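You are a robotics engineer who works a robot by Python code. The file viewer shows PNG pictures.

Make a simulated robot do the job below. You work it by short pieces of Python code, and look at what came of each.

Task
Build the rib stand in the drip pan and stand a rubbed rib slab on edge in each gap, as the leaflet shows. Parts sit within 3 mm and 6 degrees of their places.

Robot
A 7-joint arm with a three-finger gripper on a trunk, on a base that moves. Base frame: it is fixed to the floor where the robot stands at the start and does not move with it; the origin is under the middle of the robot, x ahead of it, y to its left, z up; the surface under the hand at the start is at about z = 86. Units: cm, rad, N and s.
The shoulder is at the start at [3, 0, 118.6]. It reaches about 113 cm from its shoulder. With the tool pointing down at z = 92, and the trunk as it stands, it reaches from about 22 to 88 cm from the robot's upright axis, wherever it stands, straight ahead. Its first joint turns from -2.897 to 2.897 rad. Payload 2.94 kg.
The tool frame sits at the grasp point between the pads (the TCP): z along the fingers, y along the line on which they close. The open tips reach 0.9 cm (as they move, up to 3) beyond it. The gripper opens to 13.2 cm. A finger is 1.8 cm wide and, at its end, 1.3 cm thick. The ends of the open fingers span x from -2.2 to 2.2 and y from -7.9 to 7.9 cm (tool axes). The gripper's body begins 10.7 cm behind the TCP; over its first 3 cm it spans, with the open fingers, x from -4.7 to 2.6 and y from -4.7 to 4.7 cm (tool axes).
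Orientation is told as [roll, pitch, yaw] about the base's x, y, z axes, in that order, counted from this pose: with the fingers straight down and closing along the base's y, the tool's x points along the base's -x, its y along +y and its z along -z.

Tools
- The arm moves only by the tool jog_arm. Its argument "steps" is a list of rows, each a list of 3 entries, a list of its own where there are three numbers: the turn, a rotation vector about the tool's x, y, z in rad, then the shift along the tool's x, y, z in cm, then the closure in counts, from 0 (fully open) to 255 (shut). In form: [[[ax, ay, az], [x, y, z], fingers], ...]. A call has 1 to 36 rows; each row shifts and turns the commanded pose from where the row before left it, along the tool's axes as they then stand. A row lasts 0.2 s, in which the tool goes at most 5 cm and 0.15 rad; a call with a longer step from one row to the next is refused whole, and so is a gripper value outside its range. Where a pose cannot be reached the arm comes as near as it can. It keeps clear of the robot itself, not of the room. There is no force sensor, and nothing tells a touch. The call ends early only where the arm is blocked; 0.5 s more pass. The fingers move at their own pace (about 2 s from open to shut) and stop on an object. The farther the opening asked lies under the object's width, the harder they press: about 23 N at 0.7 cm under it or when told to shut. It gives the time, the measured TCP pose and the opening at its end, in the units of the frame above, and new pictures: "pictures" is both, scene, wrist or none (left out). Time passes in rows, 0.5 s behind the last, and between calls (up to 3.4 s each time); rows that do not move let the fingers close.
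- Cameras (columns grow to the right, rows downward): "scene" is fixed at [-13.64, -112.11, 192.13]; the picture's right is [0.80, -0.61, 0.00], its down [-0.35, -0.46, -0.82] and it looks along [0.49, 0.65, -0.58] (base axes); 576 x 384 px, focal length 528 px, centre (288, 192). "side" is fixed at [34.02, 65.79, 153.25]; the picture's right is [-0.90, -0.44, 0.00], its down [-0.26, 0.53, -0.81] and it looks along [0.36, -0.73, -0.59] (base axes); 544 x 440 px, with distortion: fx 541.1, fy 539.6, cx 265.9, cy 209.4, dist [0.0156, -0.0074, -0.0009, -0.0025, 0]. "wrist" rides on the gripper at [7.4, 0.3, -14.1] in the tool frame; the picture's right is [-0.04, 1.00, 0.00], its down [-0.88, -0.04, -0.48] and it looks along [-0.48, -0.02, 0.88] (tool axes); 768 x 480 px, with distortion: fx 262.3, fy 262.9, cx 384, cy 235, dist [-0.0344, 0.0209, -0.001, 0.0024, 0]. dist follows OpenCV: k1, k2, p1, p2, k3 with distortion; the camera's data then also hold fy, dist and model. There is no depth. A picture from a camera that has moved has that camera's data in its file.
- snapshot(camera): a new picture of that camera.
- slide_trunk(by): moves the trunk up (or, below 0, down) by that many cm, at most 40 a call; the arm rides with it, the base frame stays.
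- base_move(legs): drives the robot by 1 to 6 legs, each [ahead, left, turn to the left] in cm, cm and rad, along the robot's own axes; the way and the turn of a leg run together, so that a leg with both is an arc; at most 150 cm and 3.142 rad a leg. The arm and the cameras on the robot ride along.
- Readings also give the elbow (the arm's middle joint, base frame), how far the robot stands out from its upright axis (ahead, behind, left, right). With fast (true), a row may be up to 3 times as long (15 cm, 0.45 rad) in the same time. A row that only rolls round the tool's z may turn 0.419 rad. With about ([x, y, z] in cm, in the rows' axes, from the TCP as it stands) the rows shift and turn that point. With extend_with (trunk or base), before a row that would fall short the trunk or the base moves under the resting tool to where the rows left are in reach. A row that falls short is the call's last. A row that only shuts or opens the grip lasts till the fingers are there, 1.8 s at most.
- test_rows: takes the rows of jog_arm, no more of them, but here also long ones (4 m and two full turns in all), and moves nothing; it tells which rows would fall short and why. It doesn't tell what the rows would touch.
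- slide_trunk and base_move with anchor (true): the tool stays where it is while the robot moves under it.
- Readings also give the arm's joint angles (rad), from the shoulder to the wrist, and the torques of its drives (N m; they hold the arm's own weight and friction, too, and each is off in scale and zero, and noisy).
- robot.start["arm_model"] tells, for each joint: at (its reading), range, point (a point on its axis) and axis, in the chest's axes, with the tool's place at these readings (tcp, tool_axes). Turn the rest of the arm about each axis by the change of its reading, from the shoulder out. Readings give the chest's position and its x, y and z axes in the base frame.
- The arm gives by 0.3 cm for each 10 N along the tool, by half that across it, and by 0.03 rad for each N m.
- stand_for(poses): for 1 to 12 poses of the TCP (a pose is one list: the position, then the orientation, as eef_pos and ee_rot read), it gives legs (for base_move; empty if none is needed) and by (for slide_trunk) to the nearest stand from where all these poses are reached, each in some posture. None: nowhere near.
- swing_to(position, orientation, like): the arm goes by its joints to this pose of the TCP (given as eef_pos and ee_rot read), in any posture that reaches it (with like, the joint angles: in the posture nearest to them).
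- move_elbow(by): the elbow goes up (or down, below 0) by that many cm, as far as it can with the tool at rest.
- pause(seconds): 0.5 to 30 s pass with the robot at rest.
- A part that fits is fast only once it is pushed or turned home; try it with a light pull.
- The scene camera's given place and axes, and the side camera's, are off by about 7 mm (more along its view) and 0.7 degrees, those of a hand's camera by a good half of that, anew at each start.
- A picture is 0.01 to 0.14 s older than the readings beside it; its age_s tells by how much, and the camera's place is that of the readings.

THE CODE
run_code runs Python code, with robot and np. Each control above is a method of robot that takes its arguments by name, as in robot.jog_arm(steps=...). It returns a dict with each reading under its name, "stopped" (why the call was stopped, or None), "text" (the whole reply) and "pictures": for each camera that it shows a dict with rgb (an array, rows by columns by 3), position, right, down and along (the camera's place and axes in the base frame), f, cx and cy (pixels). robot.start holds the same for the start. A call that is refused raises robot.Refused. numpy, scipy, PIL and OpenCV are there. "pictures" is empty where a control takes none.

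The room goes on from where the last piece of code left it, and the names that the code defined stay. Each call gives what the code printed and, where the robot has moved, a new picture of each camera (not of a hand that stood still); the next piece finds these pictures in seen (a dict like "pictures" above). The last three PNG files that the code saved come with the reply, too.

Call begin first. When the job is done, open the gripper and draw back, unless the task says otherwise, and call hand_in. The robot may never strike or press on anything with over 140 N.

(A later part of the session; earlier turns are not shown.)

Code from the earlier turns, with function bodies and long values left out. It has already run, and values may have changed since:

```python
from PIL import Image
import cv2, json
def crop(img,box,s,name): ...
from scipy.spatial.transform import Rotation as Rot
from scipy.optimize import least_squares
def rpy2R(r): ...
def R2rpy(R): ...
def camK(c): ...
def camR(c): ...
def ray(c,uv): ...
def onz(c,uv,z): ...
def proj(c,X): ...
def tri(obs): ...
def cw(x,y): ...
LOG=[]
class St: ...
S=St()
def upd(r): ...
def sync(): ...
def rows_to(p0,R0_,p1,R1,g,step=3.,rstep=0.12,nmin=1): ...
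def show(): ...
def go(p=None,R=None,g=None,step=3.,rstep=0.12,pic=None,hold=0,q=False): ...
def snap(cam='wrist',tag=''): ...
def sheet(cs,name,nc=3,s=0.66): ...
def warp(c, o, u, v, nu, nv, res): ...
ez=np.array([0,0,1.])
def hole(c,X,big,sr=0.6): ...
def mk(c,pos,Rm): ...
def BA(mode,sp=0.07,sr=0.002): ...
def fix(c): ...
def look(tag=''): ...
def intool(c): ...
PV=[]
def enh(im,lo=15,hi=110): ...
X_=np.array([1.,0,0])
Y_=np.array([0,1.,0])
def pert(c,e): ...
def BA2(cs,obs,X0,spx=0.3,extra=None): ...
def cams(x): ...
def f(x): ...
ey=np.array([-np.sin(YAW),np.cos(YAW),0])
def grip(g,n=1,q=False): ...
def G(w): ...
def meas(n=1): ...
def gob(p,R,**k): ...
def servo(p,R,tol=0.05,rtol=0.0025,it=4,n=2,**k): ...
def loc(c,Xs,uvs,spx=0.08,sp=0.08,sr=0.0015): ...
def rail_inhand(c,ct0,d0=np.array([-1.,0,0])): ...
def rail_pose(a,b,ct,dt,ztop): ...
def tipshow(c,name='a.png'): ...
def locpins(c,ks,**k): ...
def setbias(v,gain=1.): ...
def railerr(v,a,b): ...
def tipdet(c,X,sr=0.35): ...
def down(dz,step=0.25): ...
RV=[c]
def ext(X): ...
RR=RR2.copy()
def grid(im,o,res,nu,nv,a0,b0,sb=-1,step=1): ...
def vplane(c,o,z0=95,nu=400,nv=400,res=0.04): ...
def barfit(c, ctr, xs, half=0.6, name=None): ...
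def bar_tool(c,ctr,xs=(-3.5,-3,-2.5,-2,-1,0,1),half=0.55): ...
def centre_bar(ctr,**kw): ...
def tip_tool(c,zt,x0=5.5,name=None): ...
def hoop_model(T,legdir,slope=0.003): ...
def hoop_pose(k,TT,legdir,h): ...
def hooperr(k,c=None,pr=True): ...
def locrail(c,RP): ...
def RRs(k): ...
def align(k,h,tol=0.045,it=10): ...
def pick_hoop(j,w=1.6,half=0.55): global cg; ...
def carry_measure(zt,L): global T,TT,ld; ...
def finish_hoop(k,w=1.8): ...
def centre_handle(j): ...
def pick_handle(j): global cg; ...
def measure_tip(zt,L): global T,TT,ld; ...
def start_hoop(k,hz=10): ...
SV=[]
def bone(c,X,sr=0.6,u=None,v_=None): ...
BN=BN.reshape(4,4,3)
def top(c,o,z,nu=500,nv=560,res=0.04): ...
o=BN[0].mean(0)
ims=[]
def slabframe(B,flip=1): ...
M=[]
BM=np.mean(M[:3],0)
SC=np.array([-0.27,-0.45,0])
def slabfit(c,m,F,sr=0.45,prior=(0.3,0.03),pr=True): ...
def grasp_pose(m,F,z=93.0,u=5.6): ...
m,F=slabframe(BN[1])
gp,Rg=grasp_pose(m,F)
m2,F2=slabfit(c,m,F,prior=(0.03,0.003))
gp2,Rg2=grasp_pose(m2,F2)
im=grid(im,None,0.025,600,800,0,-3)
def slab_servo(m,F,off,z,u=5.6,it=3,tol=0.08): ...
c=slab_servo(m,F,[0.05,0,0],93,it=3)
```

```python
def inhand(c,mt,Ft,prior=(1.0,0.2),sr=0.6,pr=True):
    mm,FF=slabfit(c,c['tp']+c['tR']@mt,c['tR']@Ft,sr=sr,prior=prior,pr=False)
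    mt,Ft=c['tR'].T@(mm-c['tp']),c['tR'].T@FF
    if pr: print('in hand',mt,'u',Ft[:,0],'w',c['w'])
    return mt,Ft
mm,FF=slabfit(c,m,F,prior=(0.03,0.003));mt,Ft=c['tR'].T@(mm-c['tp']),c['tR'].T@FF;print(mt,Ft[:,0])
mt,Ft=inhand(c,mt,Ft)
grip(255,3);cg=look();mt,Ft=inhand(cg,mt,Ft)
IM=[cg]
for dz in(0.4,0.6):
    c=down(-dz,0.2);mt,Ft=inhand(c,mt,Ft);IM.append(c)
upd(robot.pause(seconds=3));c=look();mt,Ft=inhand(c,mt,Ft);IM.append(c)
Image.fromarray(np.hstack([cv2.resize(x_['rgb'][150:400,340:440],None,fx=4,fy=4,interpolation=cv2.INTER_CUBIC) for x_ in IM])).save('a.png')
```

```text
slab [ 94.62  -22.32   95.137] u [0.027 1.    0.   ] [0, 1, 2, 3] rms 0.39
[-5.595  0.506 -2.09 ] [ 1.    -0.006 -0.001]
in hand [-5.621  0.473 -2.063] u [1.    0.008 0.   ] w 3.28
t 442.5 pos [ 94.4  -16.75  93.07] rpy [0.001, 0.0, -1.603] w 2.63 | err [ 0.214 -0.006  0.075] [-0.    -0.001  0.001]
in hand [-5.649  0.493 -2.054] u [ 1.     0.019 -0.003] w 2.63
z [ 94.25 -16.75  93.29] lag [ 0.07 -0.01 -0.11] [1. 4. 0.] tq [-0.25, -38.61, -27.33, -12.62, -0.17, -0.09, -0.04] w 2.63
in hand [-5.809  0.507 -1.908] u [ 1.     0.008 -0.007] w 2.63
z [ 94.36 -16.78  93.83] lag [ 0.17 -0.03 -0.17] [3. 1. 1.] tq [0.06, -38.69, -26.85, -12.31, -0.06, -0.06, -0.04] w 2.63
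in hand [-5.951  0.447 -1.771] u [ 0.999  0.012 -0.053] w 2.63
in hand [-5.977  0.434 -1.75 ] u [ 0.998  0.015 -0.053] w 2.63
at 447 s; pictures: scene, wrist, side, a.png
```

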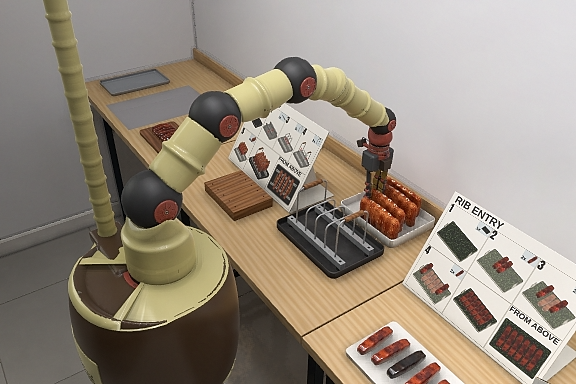

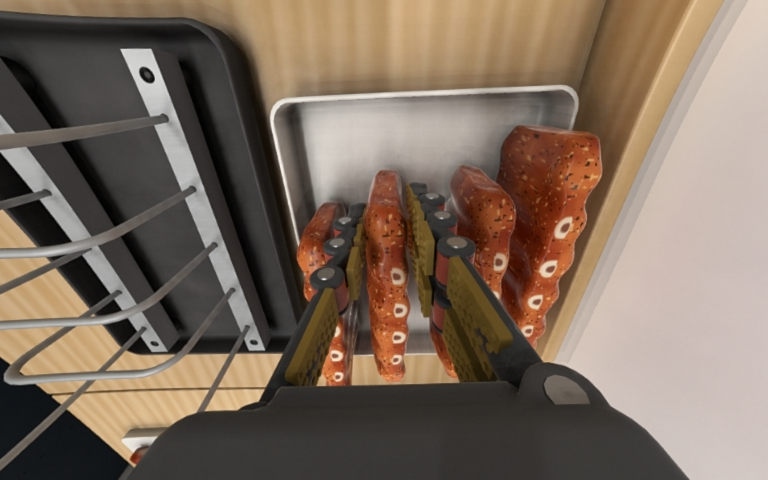

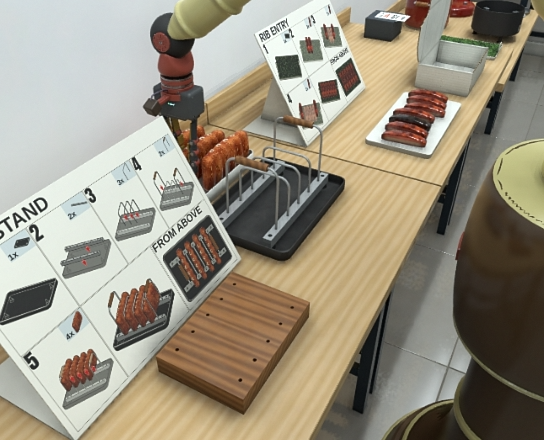

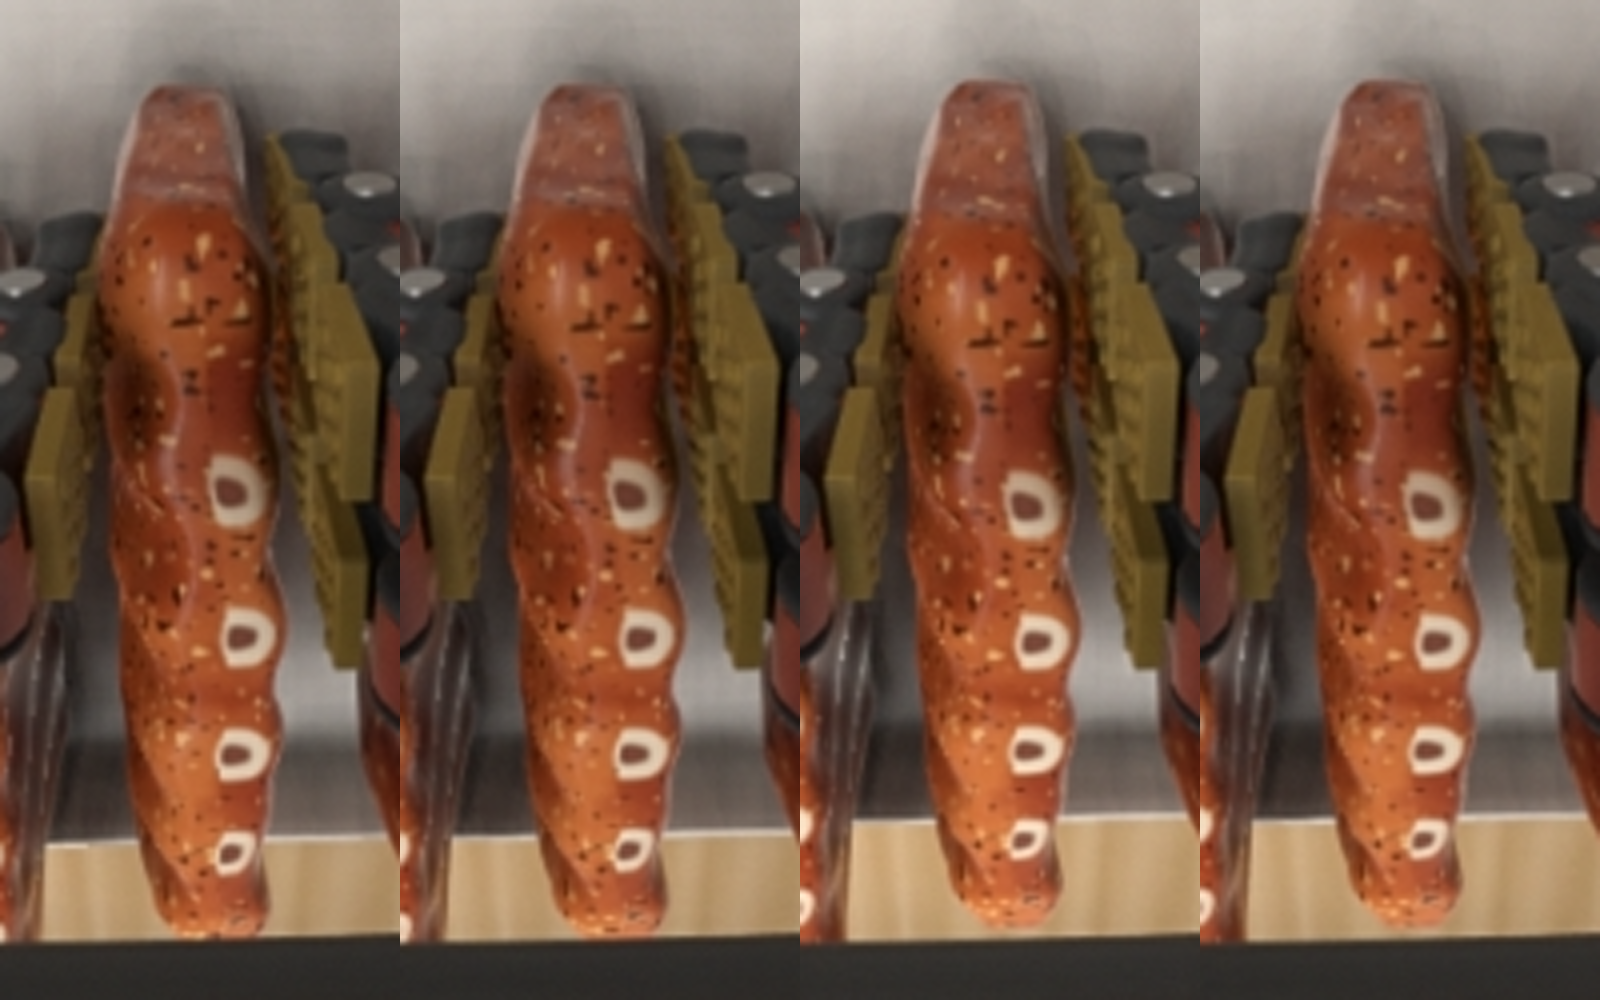

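```python
c=down(0.6,0.2);mt,Ft=inhand(c,mt,Ft)
c=down(0.4,0.2);mt,Ft=inhand(c,mt,Ft)
grip(G(3.25),2)
go(S.cp+[0,0,2.2],step=0.6,hold=1,q=True)
c=look();m,F=slabfit(c,m,F,prior=(0.03,0.003))
go(S.cp+[0,0,3.3],step=1,q=True)
U=2.8
gp,Rg=grasp_pose(m,F,98.6,U);setbias(c);gob(gp,Rg,step=1.5,hold=1)
c=slab_servo(m,F,[0.0,0,0],98.6,u=U);c=slab_servo(m,F,[0.0,0,0],96.8,u=U,it=2);c=slab_servo(m,F,[0,0,0],95.2,u=U,it=3)
mm,FF=slabfit(c,m,F,prior=(0.03,0.003));mt,Ft=c['tR'].T@(mm-c['tp']),c['tR'].T@FF;print(mt,Ft[:,0])
grip(255,3);cg=look();mt,Ft=inhand(cg,mt,Ft)
IM=[cg]
for dz in(0.5,0.6):
    c=down(-dz,0.2);mt,Ft=inhand(c,mt,Ft);IM.append(c)
upd(robot.pause(seconds=4));c=look();mt,Ft=inhand(c,mt,Ft);IM.append(c)
Image.fromarray(np.hstack([cv2.resize(x_['rgb'][100:370,340:440],None,fx=4,fy=4,interpolation=cv2.INTER_CUBIC) for x_ in IM])).save('a.png')
```

```text
z [ 94.44 -16.66  93.43] lag [0.26 0.08 0.03] [-2.  2. -0.] tq [1.19, -38.18, -25.94, -11.7, -0.23, -0.02, -0.05] w 2.63
in hand [-5.844  0.424 -1.882] u [ 0.999  0.029 -0.022] w 2.63
z [ 94.41 -16.62  93.04] lag [0.23 0.12 0.04] [-2. -1.  3.] tq [0.65, -34.18, -23.54, -10.54, -0.02, -0.07, -0.01] w 2.63
in hand [-5.656  0.441 -2.055] u [ 1.     0.031 -0.004] w 2.63
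t 450.4 pos [ 94.27 -16.78  92.81] rpy [0.001, -0.003, -1.6] w 3.28 | err [ 0.084 -0.036 -0.185] [-0.003 -0.001  0.004]
slab [ 94.75  -22.326  95.143] u [ 0.05   0.999 -0.   ] [0, 1, 2, 3] rms 0.32
err [ 0.055 -0.315  3.447] [ 3.333 -2.351 17.48 ] slab moved [-0.087  0.04  -0.002]
err [0.024 0.056 3.479] [ 2.853 -2.459 16.067] slab moved [-0.054  0.05  -0.001]
err [-0.076  0.096  0.08 ] [7.287 3.391 7.51 ] slab moved [-0.084  0.084  0.003]
err [-0.017 -0.036  1.659] [ 0.295 -0.425 -1.556] slab moved [-0.117  0.011 -0.008]
err [-0.009  0.042  0.013] [ 0.355 -1.059 -2.82 ] slab moved [-0.16   0.038 -0.01 ]
err [-0.007  0.041  1.613] [ 0.355 -1.059 -2.913] slab moved [-0.161  0.039 -0.009]
err [-0.094  0.083  0.036] [-0.481 -0.704 -3.713] slab moved [-0.047  0.072 -0.006]
err [0.044 0.033 0.045] [-0.171 -1.205 -2.44 ] slab moved [-0.145  0.044 -0.006]
slab [ 94.605 -22.282  95.137] u [0.065 0.998 0.   ] [0, 1, 2, 3] rms 0.07
[-2.834  0.515  0.109] [ 1.    -0.002 -0.   ]
t 461.4 pos [ 94.17 -19.48  95.27] rpy [-0.003, 0.0, -1.637] w 2.77 | err [-0.058  0.091  0.104] [0.001 0.002 0.001]
in hand [-2.767  0.575  0.04 ] u [ 1.    -0.003 -0.012] w 2.77
z [ 94.46 -19.55  95.68] lag [0.23 0.02 0.01] [ 3. -2.  1.] tq [0.33, -38.51, -27.95, -12.97, -0.21, 0.02, -0.01] w 2.75
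in hand [-2.807  0.565  0.074] u [ 1.     0.001 -0.018] w 2.75
z [ 94.42 -19.48  96.32] lag [0.19 0.09 0.05] [ 4. -2.  0.] tq [0.46, -39.1, -27.69, -12.93, -0.09, -0.05, -0.04] w 2.75
in hand [-2.785  0.567  0.038] u [ 1.     0.001 -0.022] w 2.75
in hand [-2.788  0.555  0.033] u [ 1.     0.002 -0.025] w 2.75
at 467 s; pictures: scene, wrist, side, a.png
```

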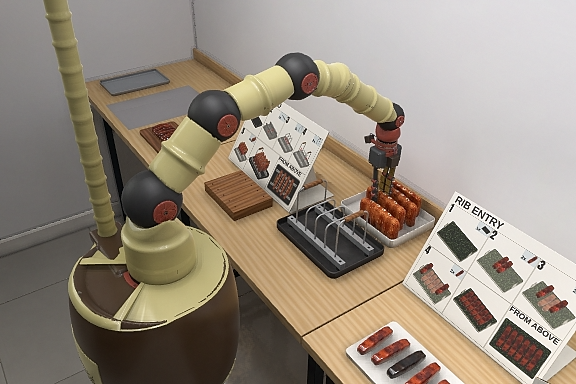

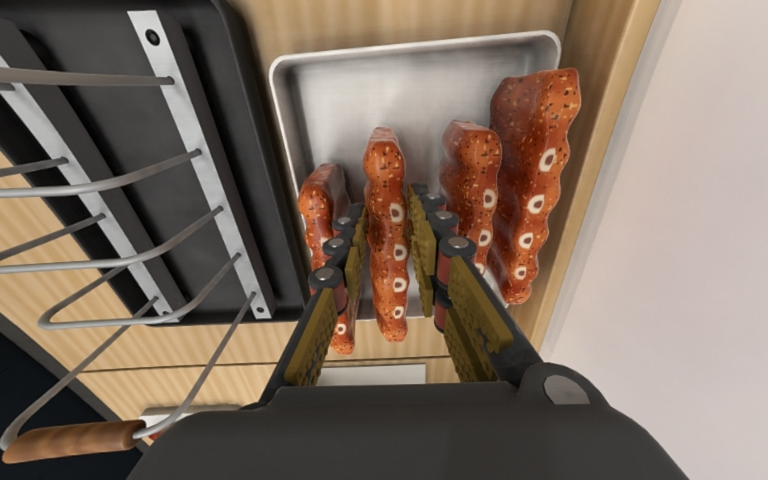

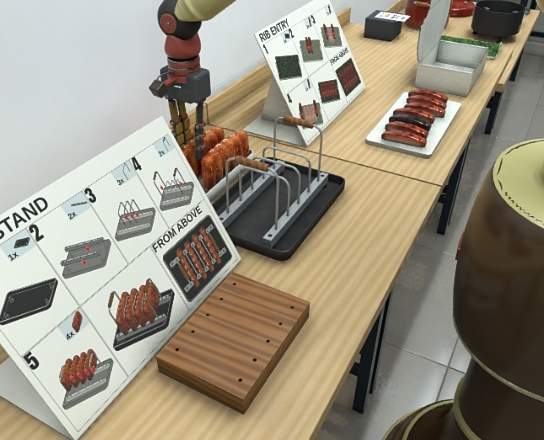

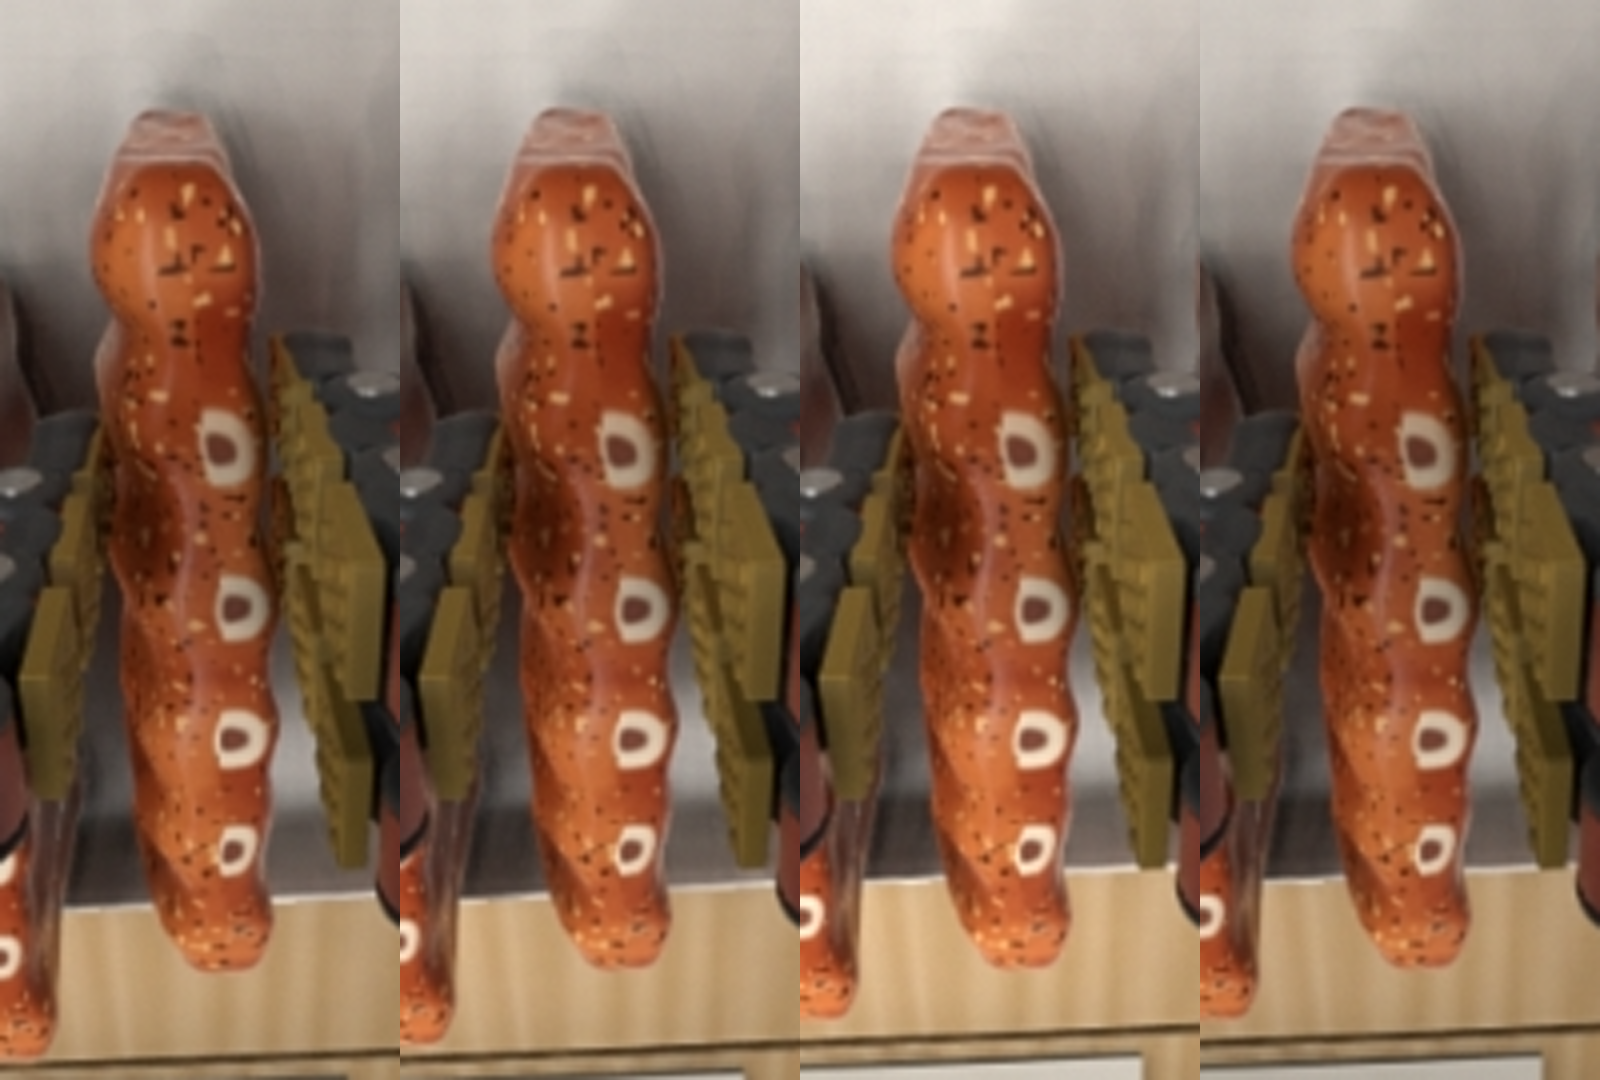

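```python
def slip(c0,c1,pts=((385,165),(392,232),(392,275),(392,325))):
    g0=cv2.cvtColor(c0['rgb'],cv2.COLOR_RGB2GRAY).astype(np.float32);g1=cv2.cvtColor(c1['rgb'],cv2.COLOR_RGB2GRAY).astype(np.float32);out=[]
    for x_,y_ in pts:
        t=cv2.resize(g0[y_-12:y_+13,x_-9:x_+10],None,fx=5,fy=5,interpolation=cv2.INTER_CUBIC);s=cv2.resize(g1[y_-24:y_+25,x_-15:x_+16],None,fx=5,fy=5,interpolation=cv2.INTER_CUBIC)
        r=cv2.matchTemplate(s,t,cv2.TM_CCOEFF_NORMED);j,i=np.unravel_index(r.argmax(),r.shape);out.append((round(i/5-6,1),round(j/5-12,1)))
    print('slip px',[(float(a),float(b)) for a,b in out]);return np.array(out)
cpre=slab_pre=LOG[cg['i']-1];slip(cpre,cg);slip(cg,c)
MT0=np.array([-2.834,0.515,0.109]);FT0=np.array([[1,0,0],[0,1.,0],[0,0,1]])
def smooth(p,R=None,v=2.5,rs=0.07):
    # eased move with the bias
    R=(Rot.from_rotvec(S.br).as_matrix()@S.cR) if R is None else (rpy2R(R) if np.size(R)==3 else R)
    p1=np.array(p,float)-S.bp;R1=Rot.from_rotvec(-S.br).as_matrix()@R
    rv=Rot.from_matrix(S.cR.T@R1).as_rotvec();d=p1-S.cp
    n=int(np.clip(np.ceil(max(np.linalg.norm(d)/v,np.linalg.norm(rv)/rs)*1.5),3,35))
    s=(1-np.cos(np.linspace(0,np.pi,n+1)))/2;rows=[]
    for a,b in zip(s[:-1],s[1:]):
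        Ra=S.cR@Rot.from_rotvec(rv*a).as_matrix();rows.append([(rv*(b-a)).tolist(),(Ra.T@d*(b-a)).tolist(),S.g])
    rows.append([[0,0,0],[0,0,0],S.g])
    r=upd(robot.jog_arm(steps=rows))
    if r.get('stopped'): print(r['text']);sync();raise RuntimeError('stopped')
    S.cp=p1;S.cR=R1;return r
smooth([c['tp'][0],c['tp'][1],114],v=2);slip(cg,look())
smooth([62,-17,116]);smooth([56,0,120],[0,0,0]);smooth([52,31,131],[0,0,0.45]);c=look();slip(cg,c)
sv=snap('side')
im,_=warp(sv,c['tp']+c['tR']@[-3,1.3,4],c['tR'][:,0],c['tR'][:,2],1100,800,0.02)
Image.fromarray(grid(im,None,0.02,1100,800,-3,4,sb=1)).save('a.png')
```

```text
slip px [(1.2, -0.4), (1.0, -0.4), (1.0, -0.4), (0.8, -0.4)]
slip px [(0.4, 0.8), (0.0, 0.6), (-0.4, 0.2), (-0.6, -0.4)]
slip px [(0.4, 0.8), (-0.2, 0.6), (-0.4, 0.2), (-0.6, -0.4)]
slip px [(0.4, 1.2), (-0.2, 1.2), (-0.6, 0.2), (-0.8, -0.6)]
at 487 s; pictures: scene, wrist, side, a.png
```

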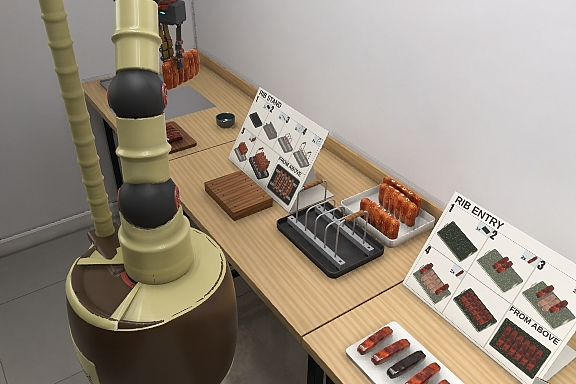

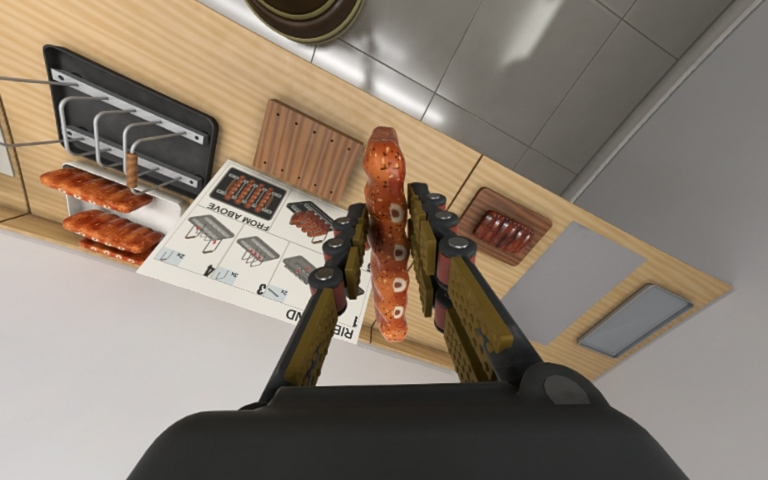

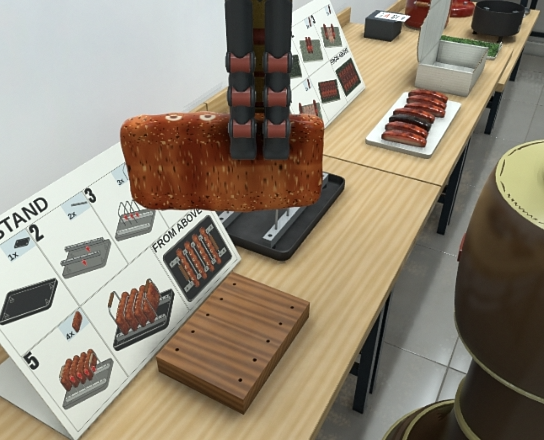

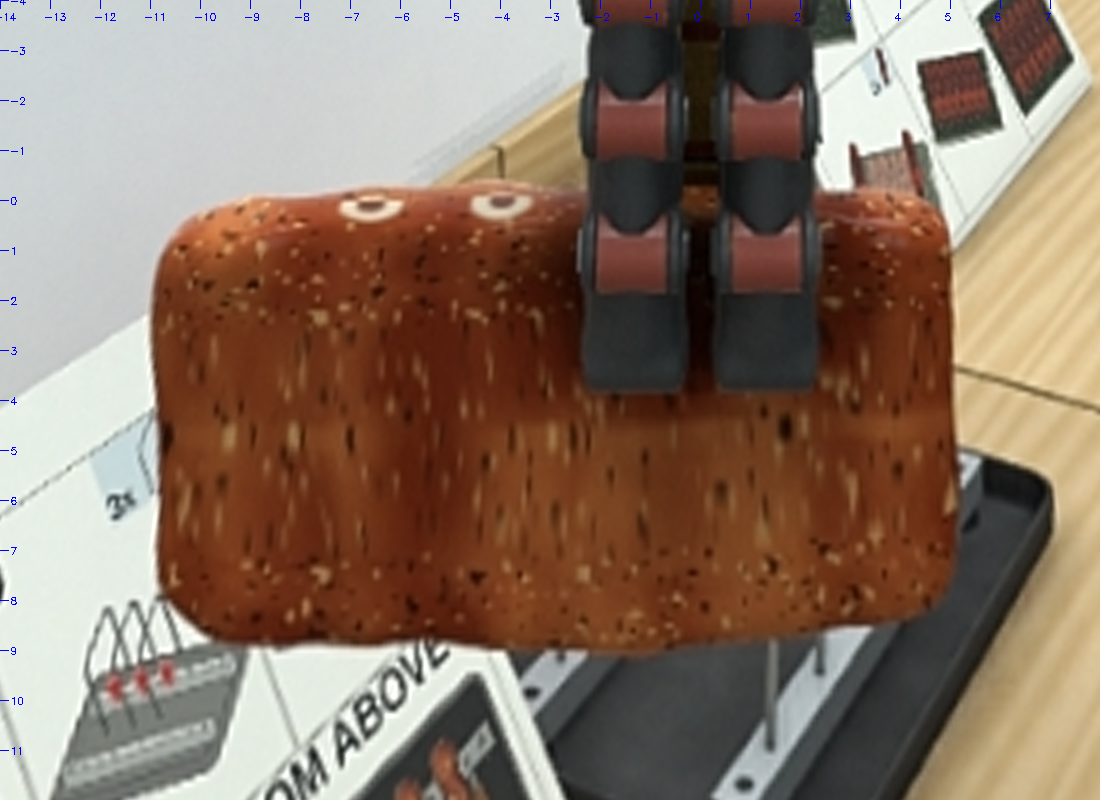

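```python
ax=(RR[8:13]-RR[1:6]).mean(0)*[1,1,0];ax/=np.linalg.norm(ax);ay=np.cross(ez,ax)
GAP=[(RR[k]+RR[k+1]+RR[7+k]+RR[8+k])/4 for k in (1,2,3,4)]
Rk=np.array([-ax,ay,-ez]).T;print(GAP,R2rpy(Rk))
def rk(g,x_,y_,z_): return GAP[g]*[1,1,0]+ax*x_+ay*y_+ez*z_
def inrk(g,p): d=p-GAP[g];return np.array([d@ax,d@ay,p[2]])
RB=RR.copy();RB[1:6]=np.nan;RB[8:13]=np.nan
def lookr():
    c=look()
    try: v=locrail(c,RB)
    except Exception as e_: v=c;v['n']=0;v['e']=np.zeros(6)
    return v
def where(g,pr=True):
    v=lookr();q=inrk(g,v['tp']);er=Rot.from_matrix(v['tR']@Rk.T).as_rotvec()
    if pr: print('tcp in gap',q,'rot',(er*1e3).round(0),'n',v['n'],v['e'][:3].round(2),'lagz %.2f'%(v['tp'][2]-S.cp[2]),'tq',S.r['joint torques'][1:4],'w',S.r['grip_width'])
    return v,q,er
g=1
smooth([55,-5,116],Rk);smooth(rk(g,-22,0,106),Rk);smooth(rk(g,-21.5,0,98.8),Rk)
v,q,er=where(g);slip(cg,v);setbias(v)
crop(v['rgb'],(250,100,530,390),4,'a.png')
```

```text
[array([ 73.546, -26.28 ,  89.124]), array([ 73.777, -21.393,  89.123]), array([ 74.006, -16.503,  89.122]), array([ 74.238, -11.609,  89.117])] [ 0.     0.    -0.047]
tcp in gap [-21.456  -0.076 102.316] rot [ 3.  2. -2.] n 1 [-0.02 -0.06 -0.05] lagz 0.08 tq [-13.44, -18.22, -8.72] w 2.75
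slip px [(0.6, 1.2), (-0.2, 1.2), (-0.6, 0.2), (-0.8, -0.8)]
at 497 s; pictures: scene, wrist, side, a.png
```

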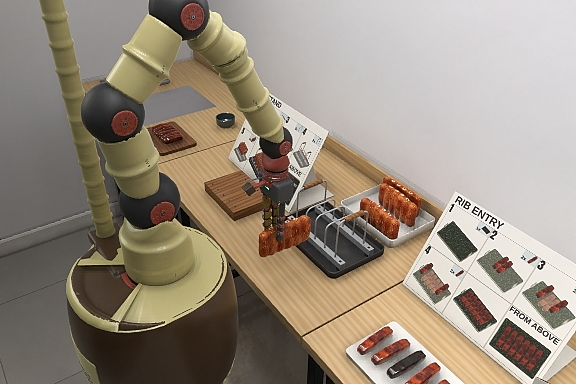

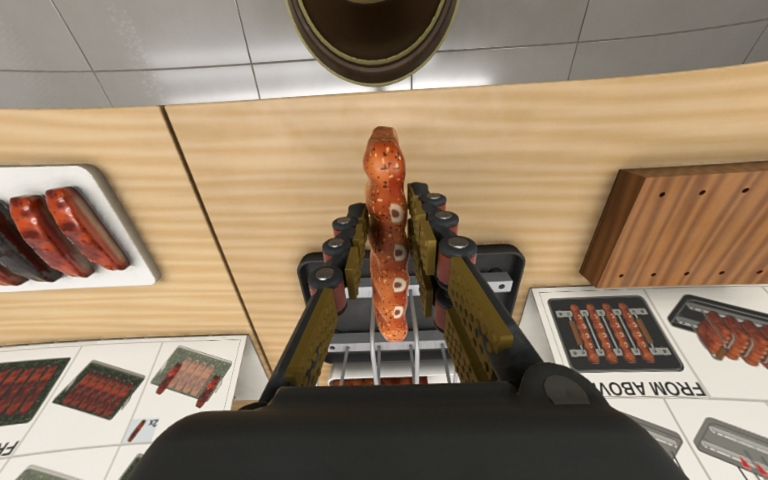

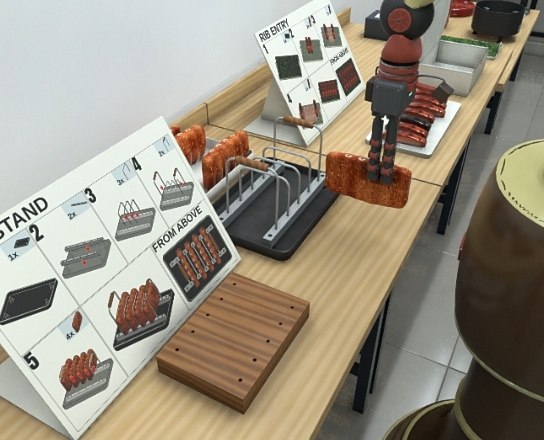

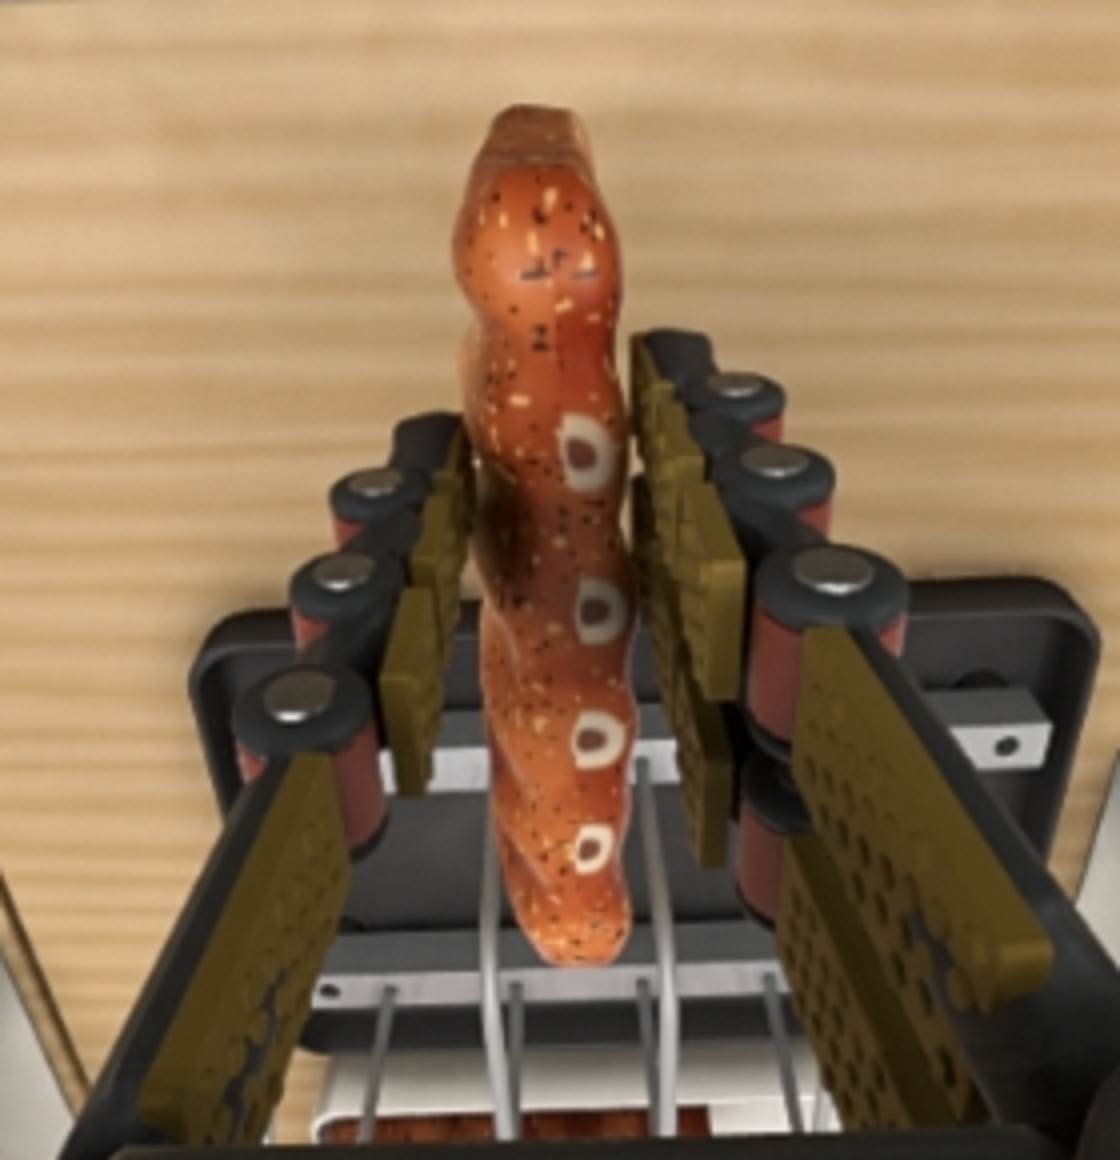

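```python
def goto_rk(g,x_,y_,z_,it=2,tol=0.07,v_=1.2,R=None):
    R=Rk if R is None else R
    smooth(rk(g,x_,y_,z_),R,v=v_)
    for i in range(it+1):
        v,q,er=where(g);e=v['tp']-rk(g,x_,y_,z_);er=Rot.from_matrix(v['tR']@R.T).as_rotvec()
        if i==it or (np.abs(e[:2]).max()<tol and abs(e[2])<0.15 and np.abs(er).max()<0.007): break
        S.bp=S.bp+0.75*e;S.br=S.br+0.6*er;gob(rk(g,x_,y_,z_),R,hold=1)
    return v,q,er
goto_rk(g,-21.5,0,98.85,1);goto_rk(g,-15,0,98.85,1);v,q,er=goto_rk(g,-10,0,98.85,1);slip(cg,v)
v,q,er=goto_rk(g,-8.5,0,98.7,3,v_=0.5);slip(cg,v);vref=v
crop(v['rgb'],(250,100,530,390),4,'a.png');crop(snap('side')['rgb'],(220,100,380,260),6,'b.png')
```

```text
tcp in gap [-21.586   0.011  98.818] rot [ 4.  1. -3.] n 2 [-0.07  0.03  0.06] lagz 0.05 tq [-15.11, -18.32, -7.15] w 2.75
tcp in gap [-21.582  -0.027  98.832] rot [-2. -2. -2.] n 2 [0.01 0.02 0.04] lagz 0.04 tq [-14.32, -18.09, -7.65] w 2.75
tcp in gap [-15.113  -0.115  98.975] rot [-2. -1. -2.] n 1 [ 0.02 -0.01  0.01] lagz 0.18 tq [-18.51, -19.76, -8.02] w 2.75
tcp in gap [-15.018   0.065  98.791] rot [ 4. -2.  5.] n 2 [-0.07  0.07 -0.03] lagz 0.09 tq [-18.9, -19.91, -8.17] w 2.75
tcp in gap [-10.      0.141  98.756] rot [ 3. -2.  5.] n 3 [-0.05  0.03 -0.11] lagz 0.06 tq [-21.9, -21.38, -9.0] w 2.75
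tcp in gap [-10.016  -0.003  98.841] rot [0. 1. 0.] n 3 [ 0.04 -0.01  0.06] lagz 0.07 tq [-20.87, -21.41, -9.05] w 2.75
slip px [(0.6, 1.4), (-0.2, 1.4), (-0.8, 0.2), (-1.0, -0.8)]
tcp in gap [-8.468  0.009 98.616] rot [-1.  1. -0.] n 3 [ 0.04  0.02 -0.09] lagz -0.00 tq [-21.79, -21.76, -9.35] w 2.75
slip px [(0.6, 1.4), (-0.2, 1.6), (-0.8, 0.2), (-1.0, -0.8)]
at 506 s; pictures: scene, wrist, side, a.png, b.png
```

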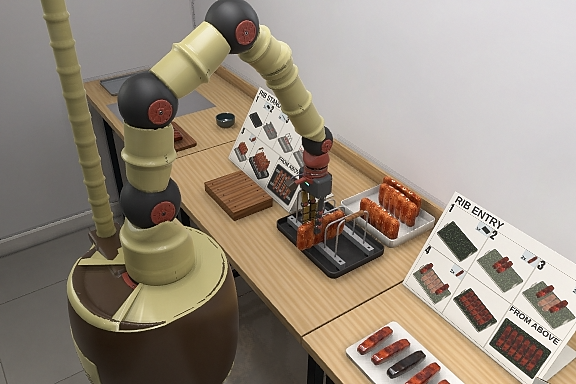

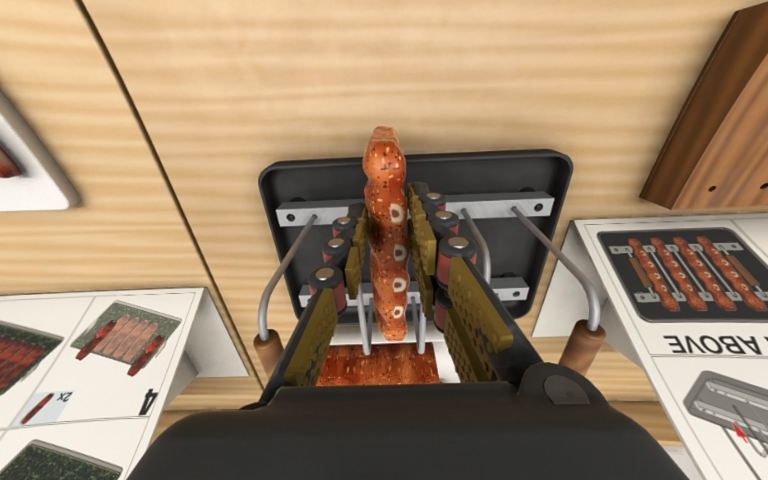

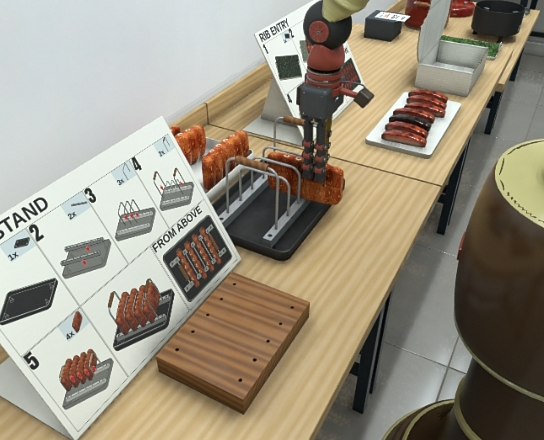

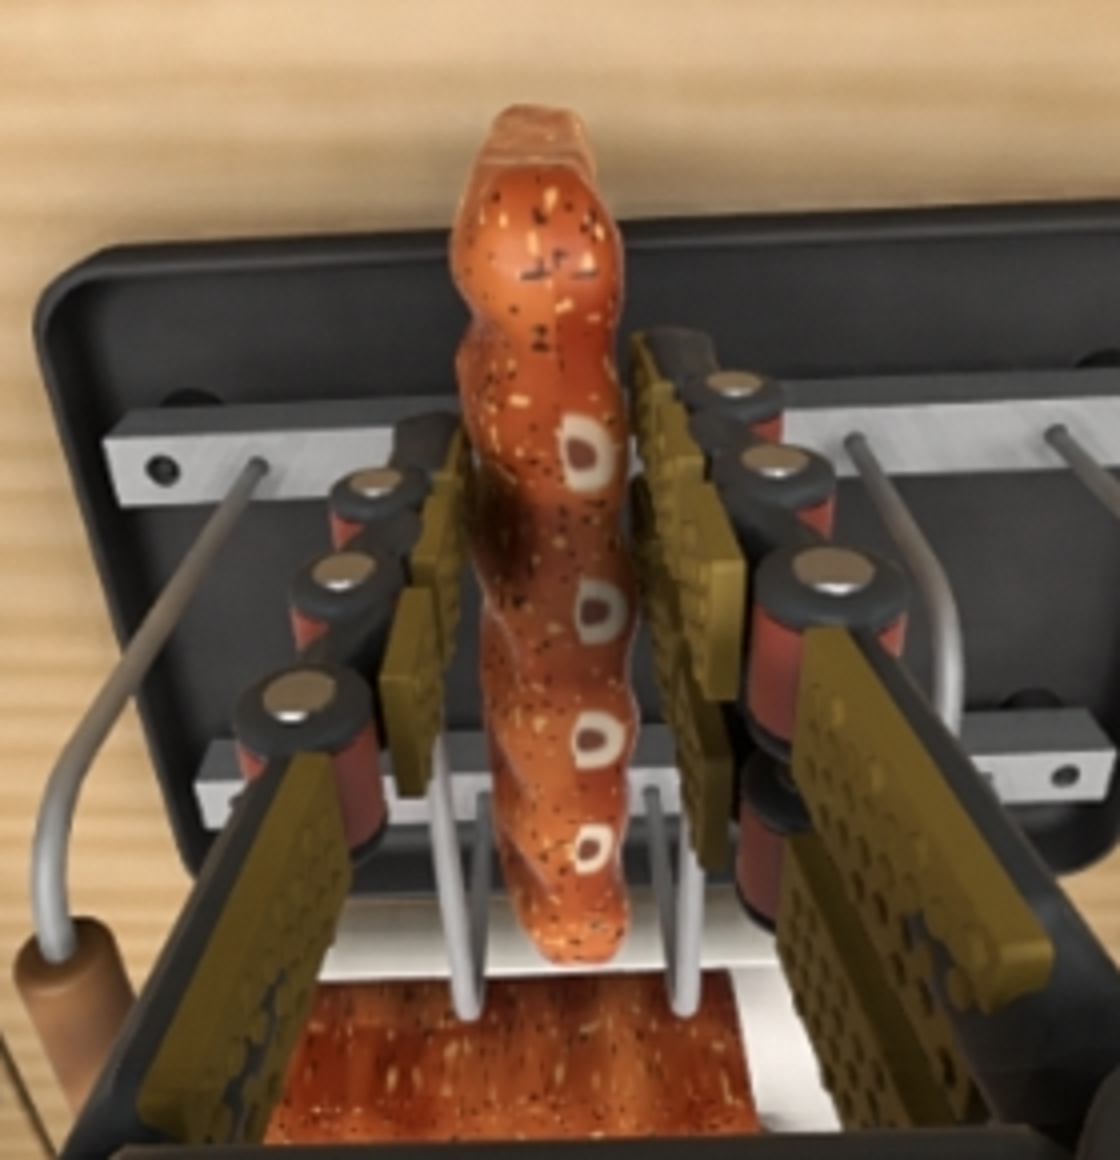

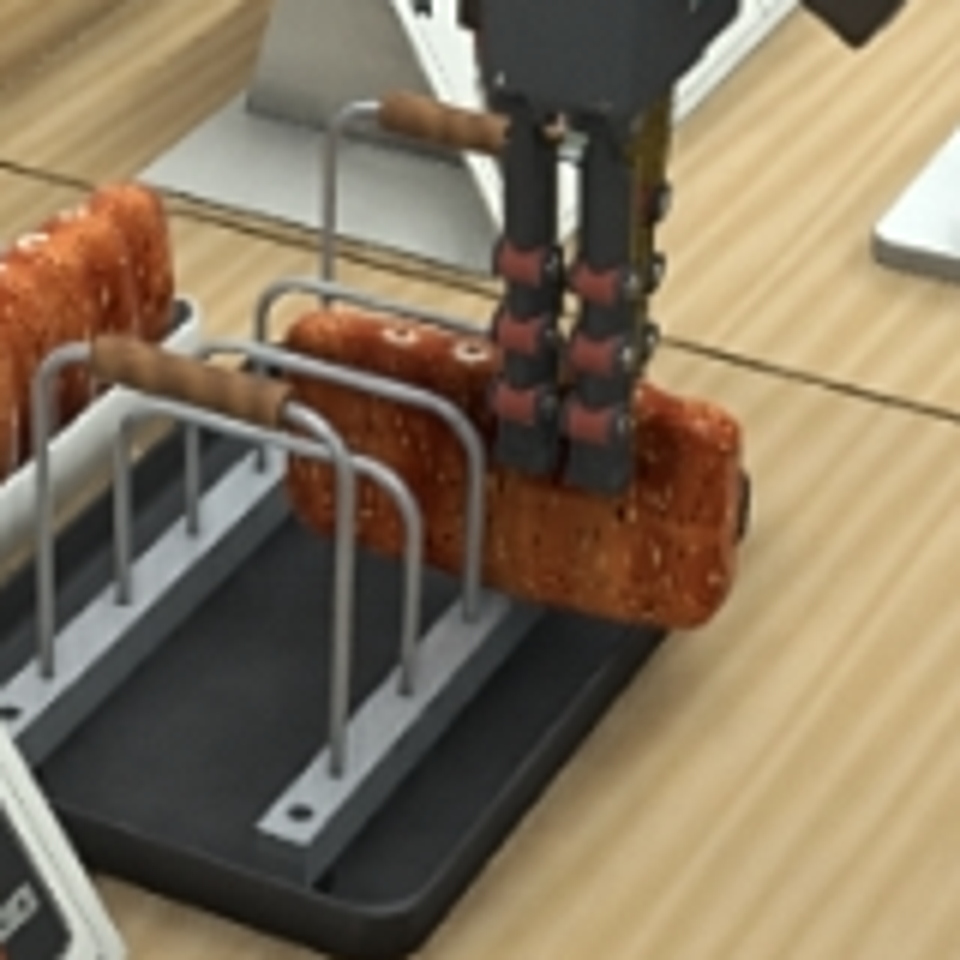

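```python
for i in range(7):
    go(S.cp-[0,0,0.15],hold=1,q=True);v,q,er=where(g);s=slip(vref,v)
    if s[3,1]>1.2 or v['tp'][2]-S.cp[2]>0.28: break
```

```text
tcp in gap [-8.411 -0.005 98.526] rot [-0.  1. -0.] n 3 [-0.07  0.03 -0.03] lagz 0.06 tq [-22.25, -21.56, -9.29] w 2.75
slip px [(0.0, 0.0), (0.0, 0.0), (0.0, 0.0), (0.0, 0.0)]
tcp in gap [-8.532 -0.003 98.349] rot [-1.  0. -0.] n 3 [ 0.04  0.02 -0.03] lagz 0.03 tq [-21.96, -21.72, -9.35] w 2.75
slip px [(0.0, 0.0), (0.0, 0.0), (0.0, 0.0), (0.0, 0.0)]
tcp in gap [-8.548  0.065 98.273] rot [-1.  1. -0.] n 3 [-0.08  0.07 -0.04] lagz 0.10 tq [-22.23, -21.51, -8.83] w 2.75
slip px [(0.0, 0.0), (0.0, 0.0), (0.0, 0.0), (0.0, 0.0)]
tcp in gap [-8.518  0.09  98.184] rot [-2.  1. -1.] n 3 [-0.12  0.    0.02] lagz 0.17 tq [-22.61, -21.48, -9.1] w 2.75
slip px [(0.0, 0.0), (0.0, 0.0), (0.0, 0.0), (0.0, 0.0)]
tcp in gap [-8.512  0.02  98.11 ] rot [-0. -4.  0.] n 3 [-0.02  0.02 -0.03] lagz 0.24 tq [-20.16, -19.72, -8.47] w 2.75
slip px [(0.0, 0.0), (0.0, 0.0), (0.0, 0.0), (0.0, 0.0)]
tcp in gap [-8.503  0.036 98.104] rot [-2. -4. -0.] n 3 [-0.07 -0.   -0.01] lagz 0.39 tq [-18.96, -19.25, -8.51] w 2.75
slip px [(0.0, 0.0), (0.0, 0.0), (0.0, 0.0), (0.0, 0.0)]
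at 509 s; pictures: scene, wrist, side
```

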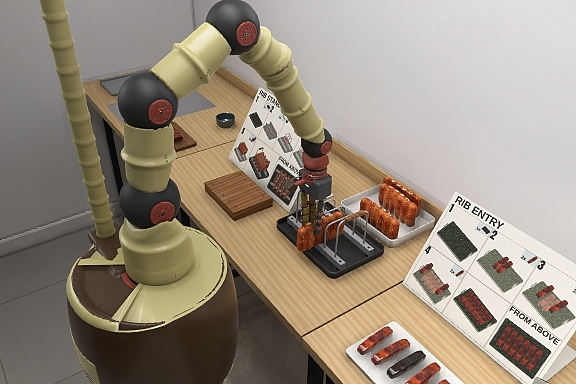

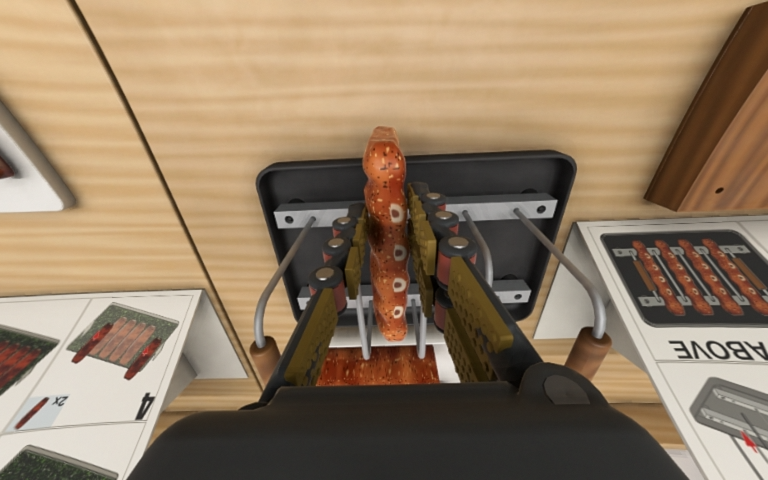

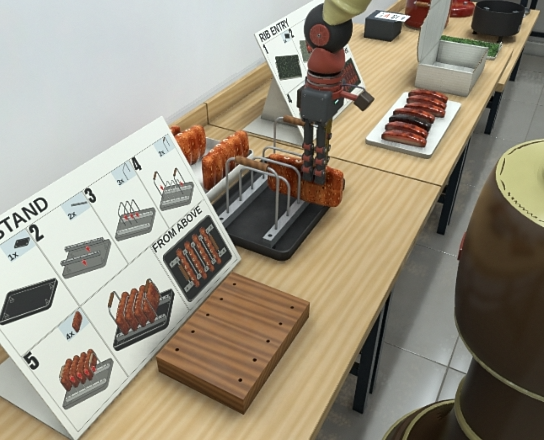

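```python
go(S.cp+[0,0,0.17],hold=1,q=True);v,q,er=where(g)
grip(G(3.3),3);v,q,er=where(g);slip(vref,v)
upd(robot.pause(seconds=1));v,q,er=where(g);slip(vref,v)
mm,FF=slabfit(v,v['tp']+v['tR']@MT0,v['tR']@Ft,prior=(0.3,0.1));print(inrk(g,mm))
crop(snap('side')['rgb'],(220,100,380,260),6,'b.png')
```

```text
tcp in gap [-8.492 -0.01  98.105] rot [ 1. -4.  1.] n 3 [-0.14 -0.02 -0.  ] lagz 0.22 tq [-20.39, -19.21, -7.95] w 2.75
t 510.5 pos [ 65.23 -21.08  97.98] rpy [0.001, -0.004, -0.046] w 3.3 | err [0.036 0.028 0.092] [ 0.004 -0.004  0.002]
tcp in gap [-8.501 -0.019 97.958] rot [-0. -3.  0.] n 3 [-0.03  0.08 -0.01] lagz 0.07 tq [-20.23, -20.0, -8.26] w 3.3
slip px [(1.4, -2.4), (1.4, -1.4), (1.4, -0.2), (1.2, 1.0)]
tcp in gap [-8.481 -0.019 97.949] rot [-0. -3.  1.] n 3 [-0.01  0.08 -0.01] lagz 0.06 tq [-20.71, -19.76, -8.01] w 3.3
slip px [(1.2, -2.6), (1.4, -1.6), (1.4, -0.4), (1.2, 1.0)]
slab [ 68.03  -20.501  97.984] u [-0.999  0.053  0.006] [0, 1, 3] rms 0.06
[-5.782  0.62  97.984]
at 512 s; pictures: scene, wrist, side, b.png
```

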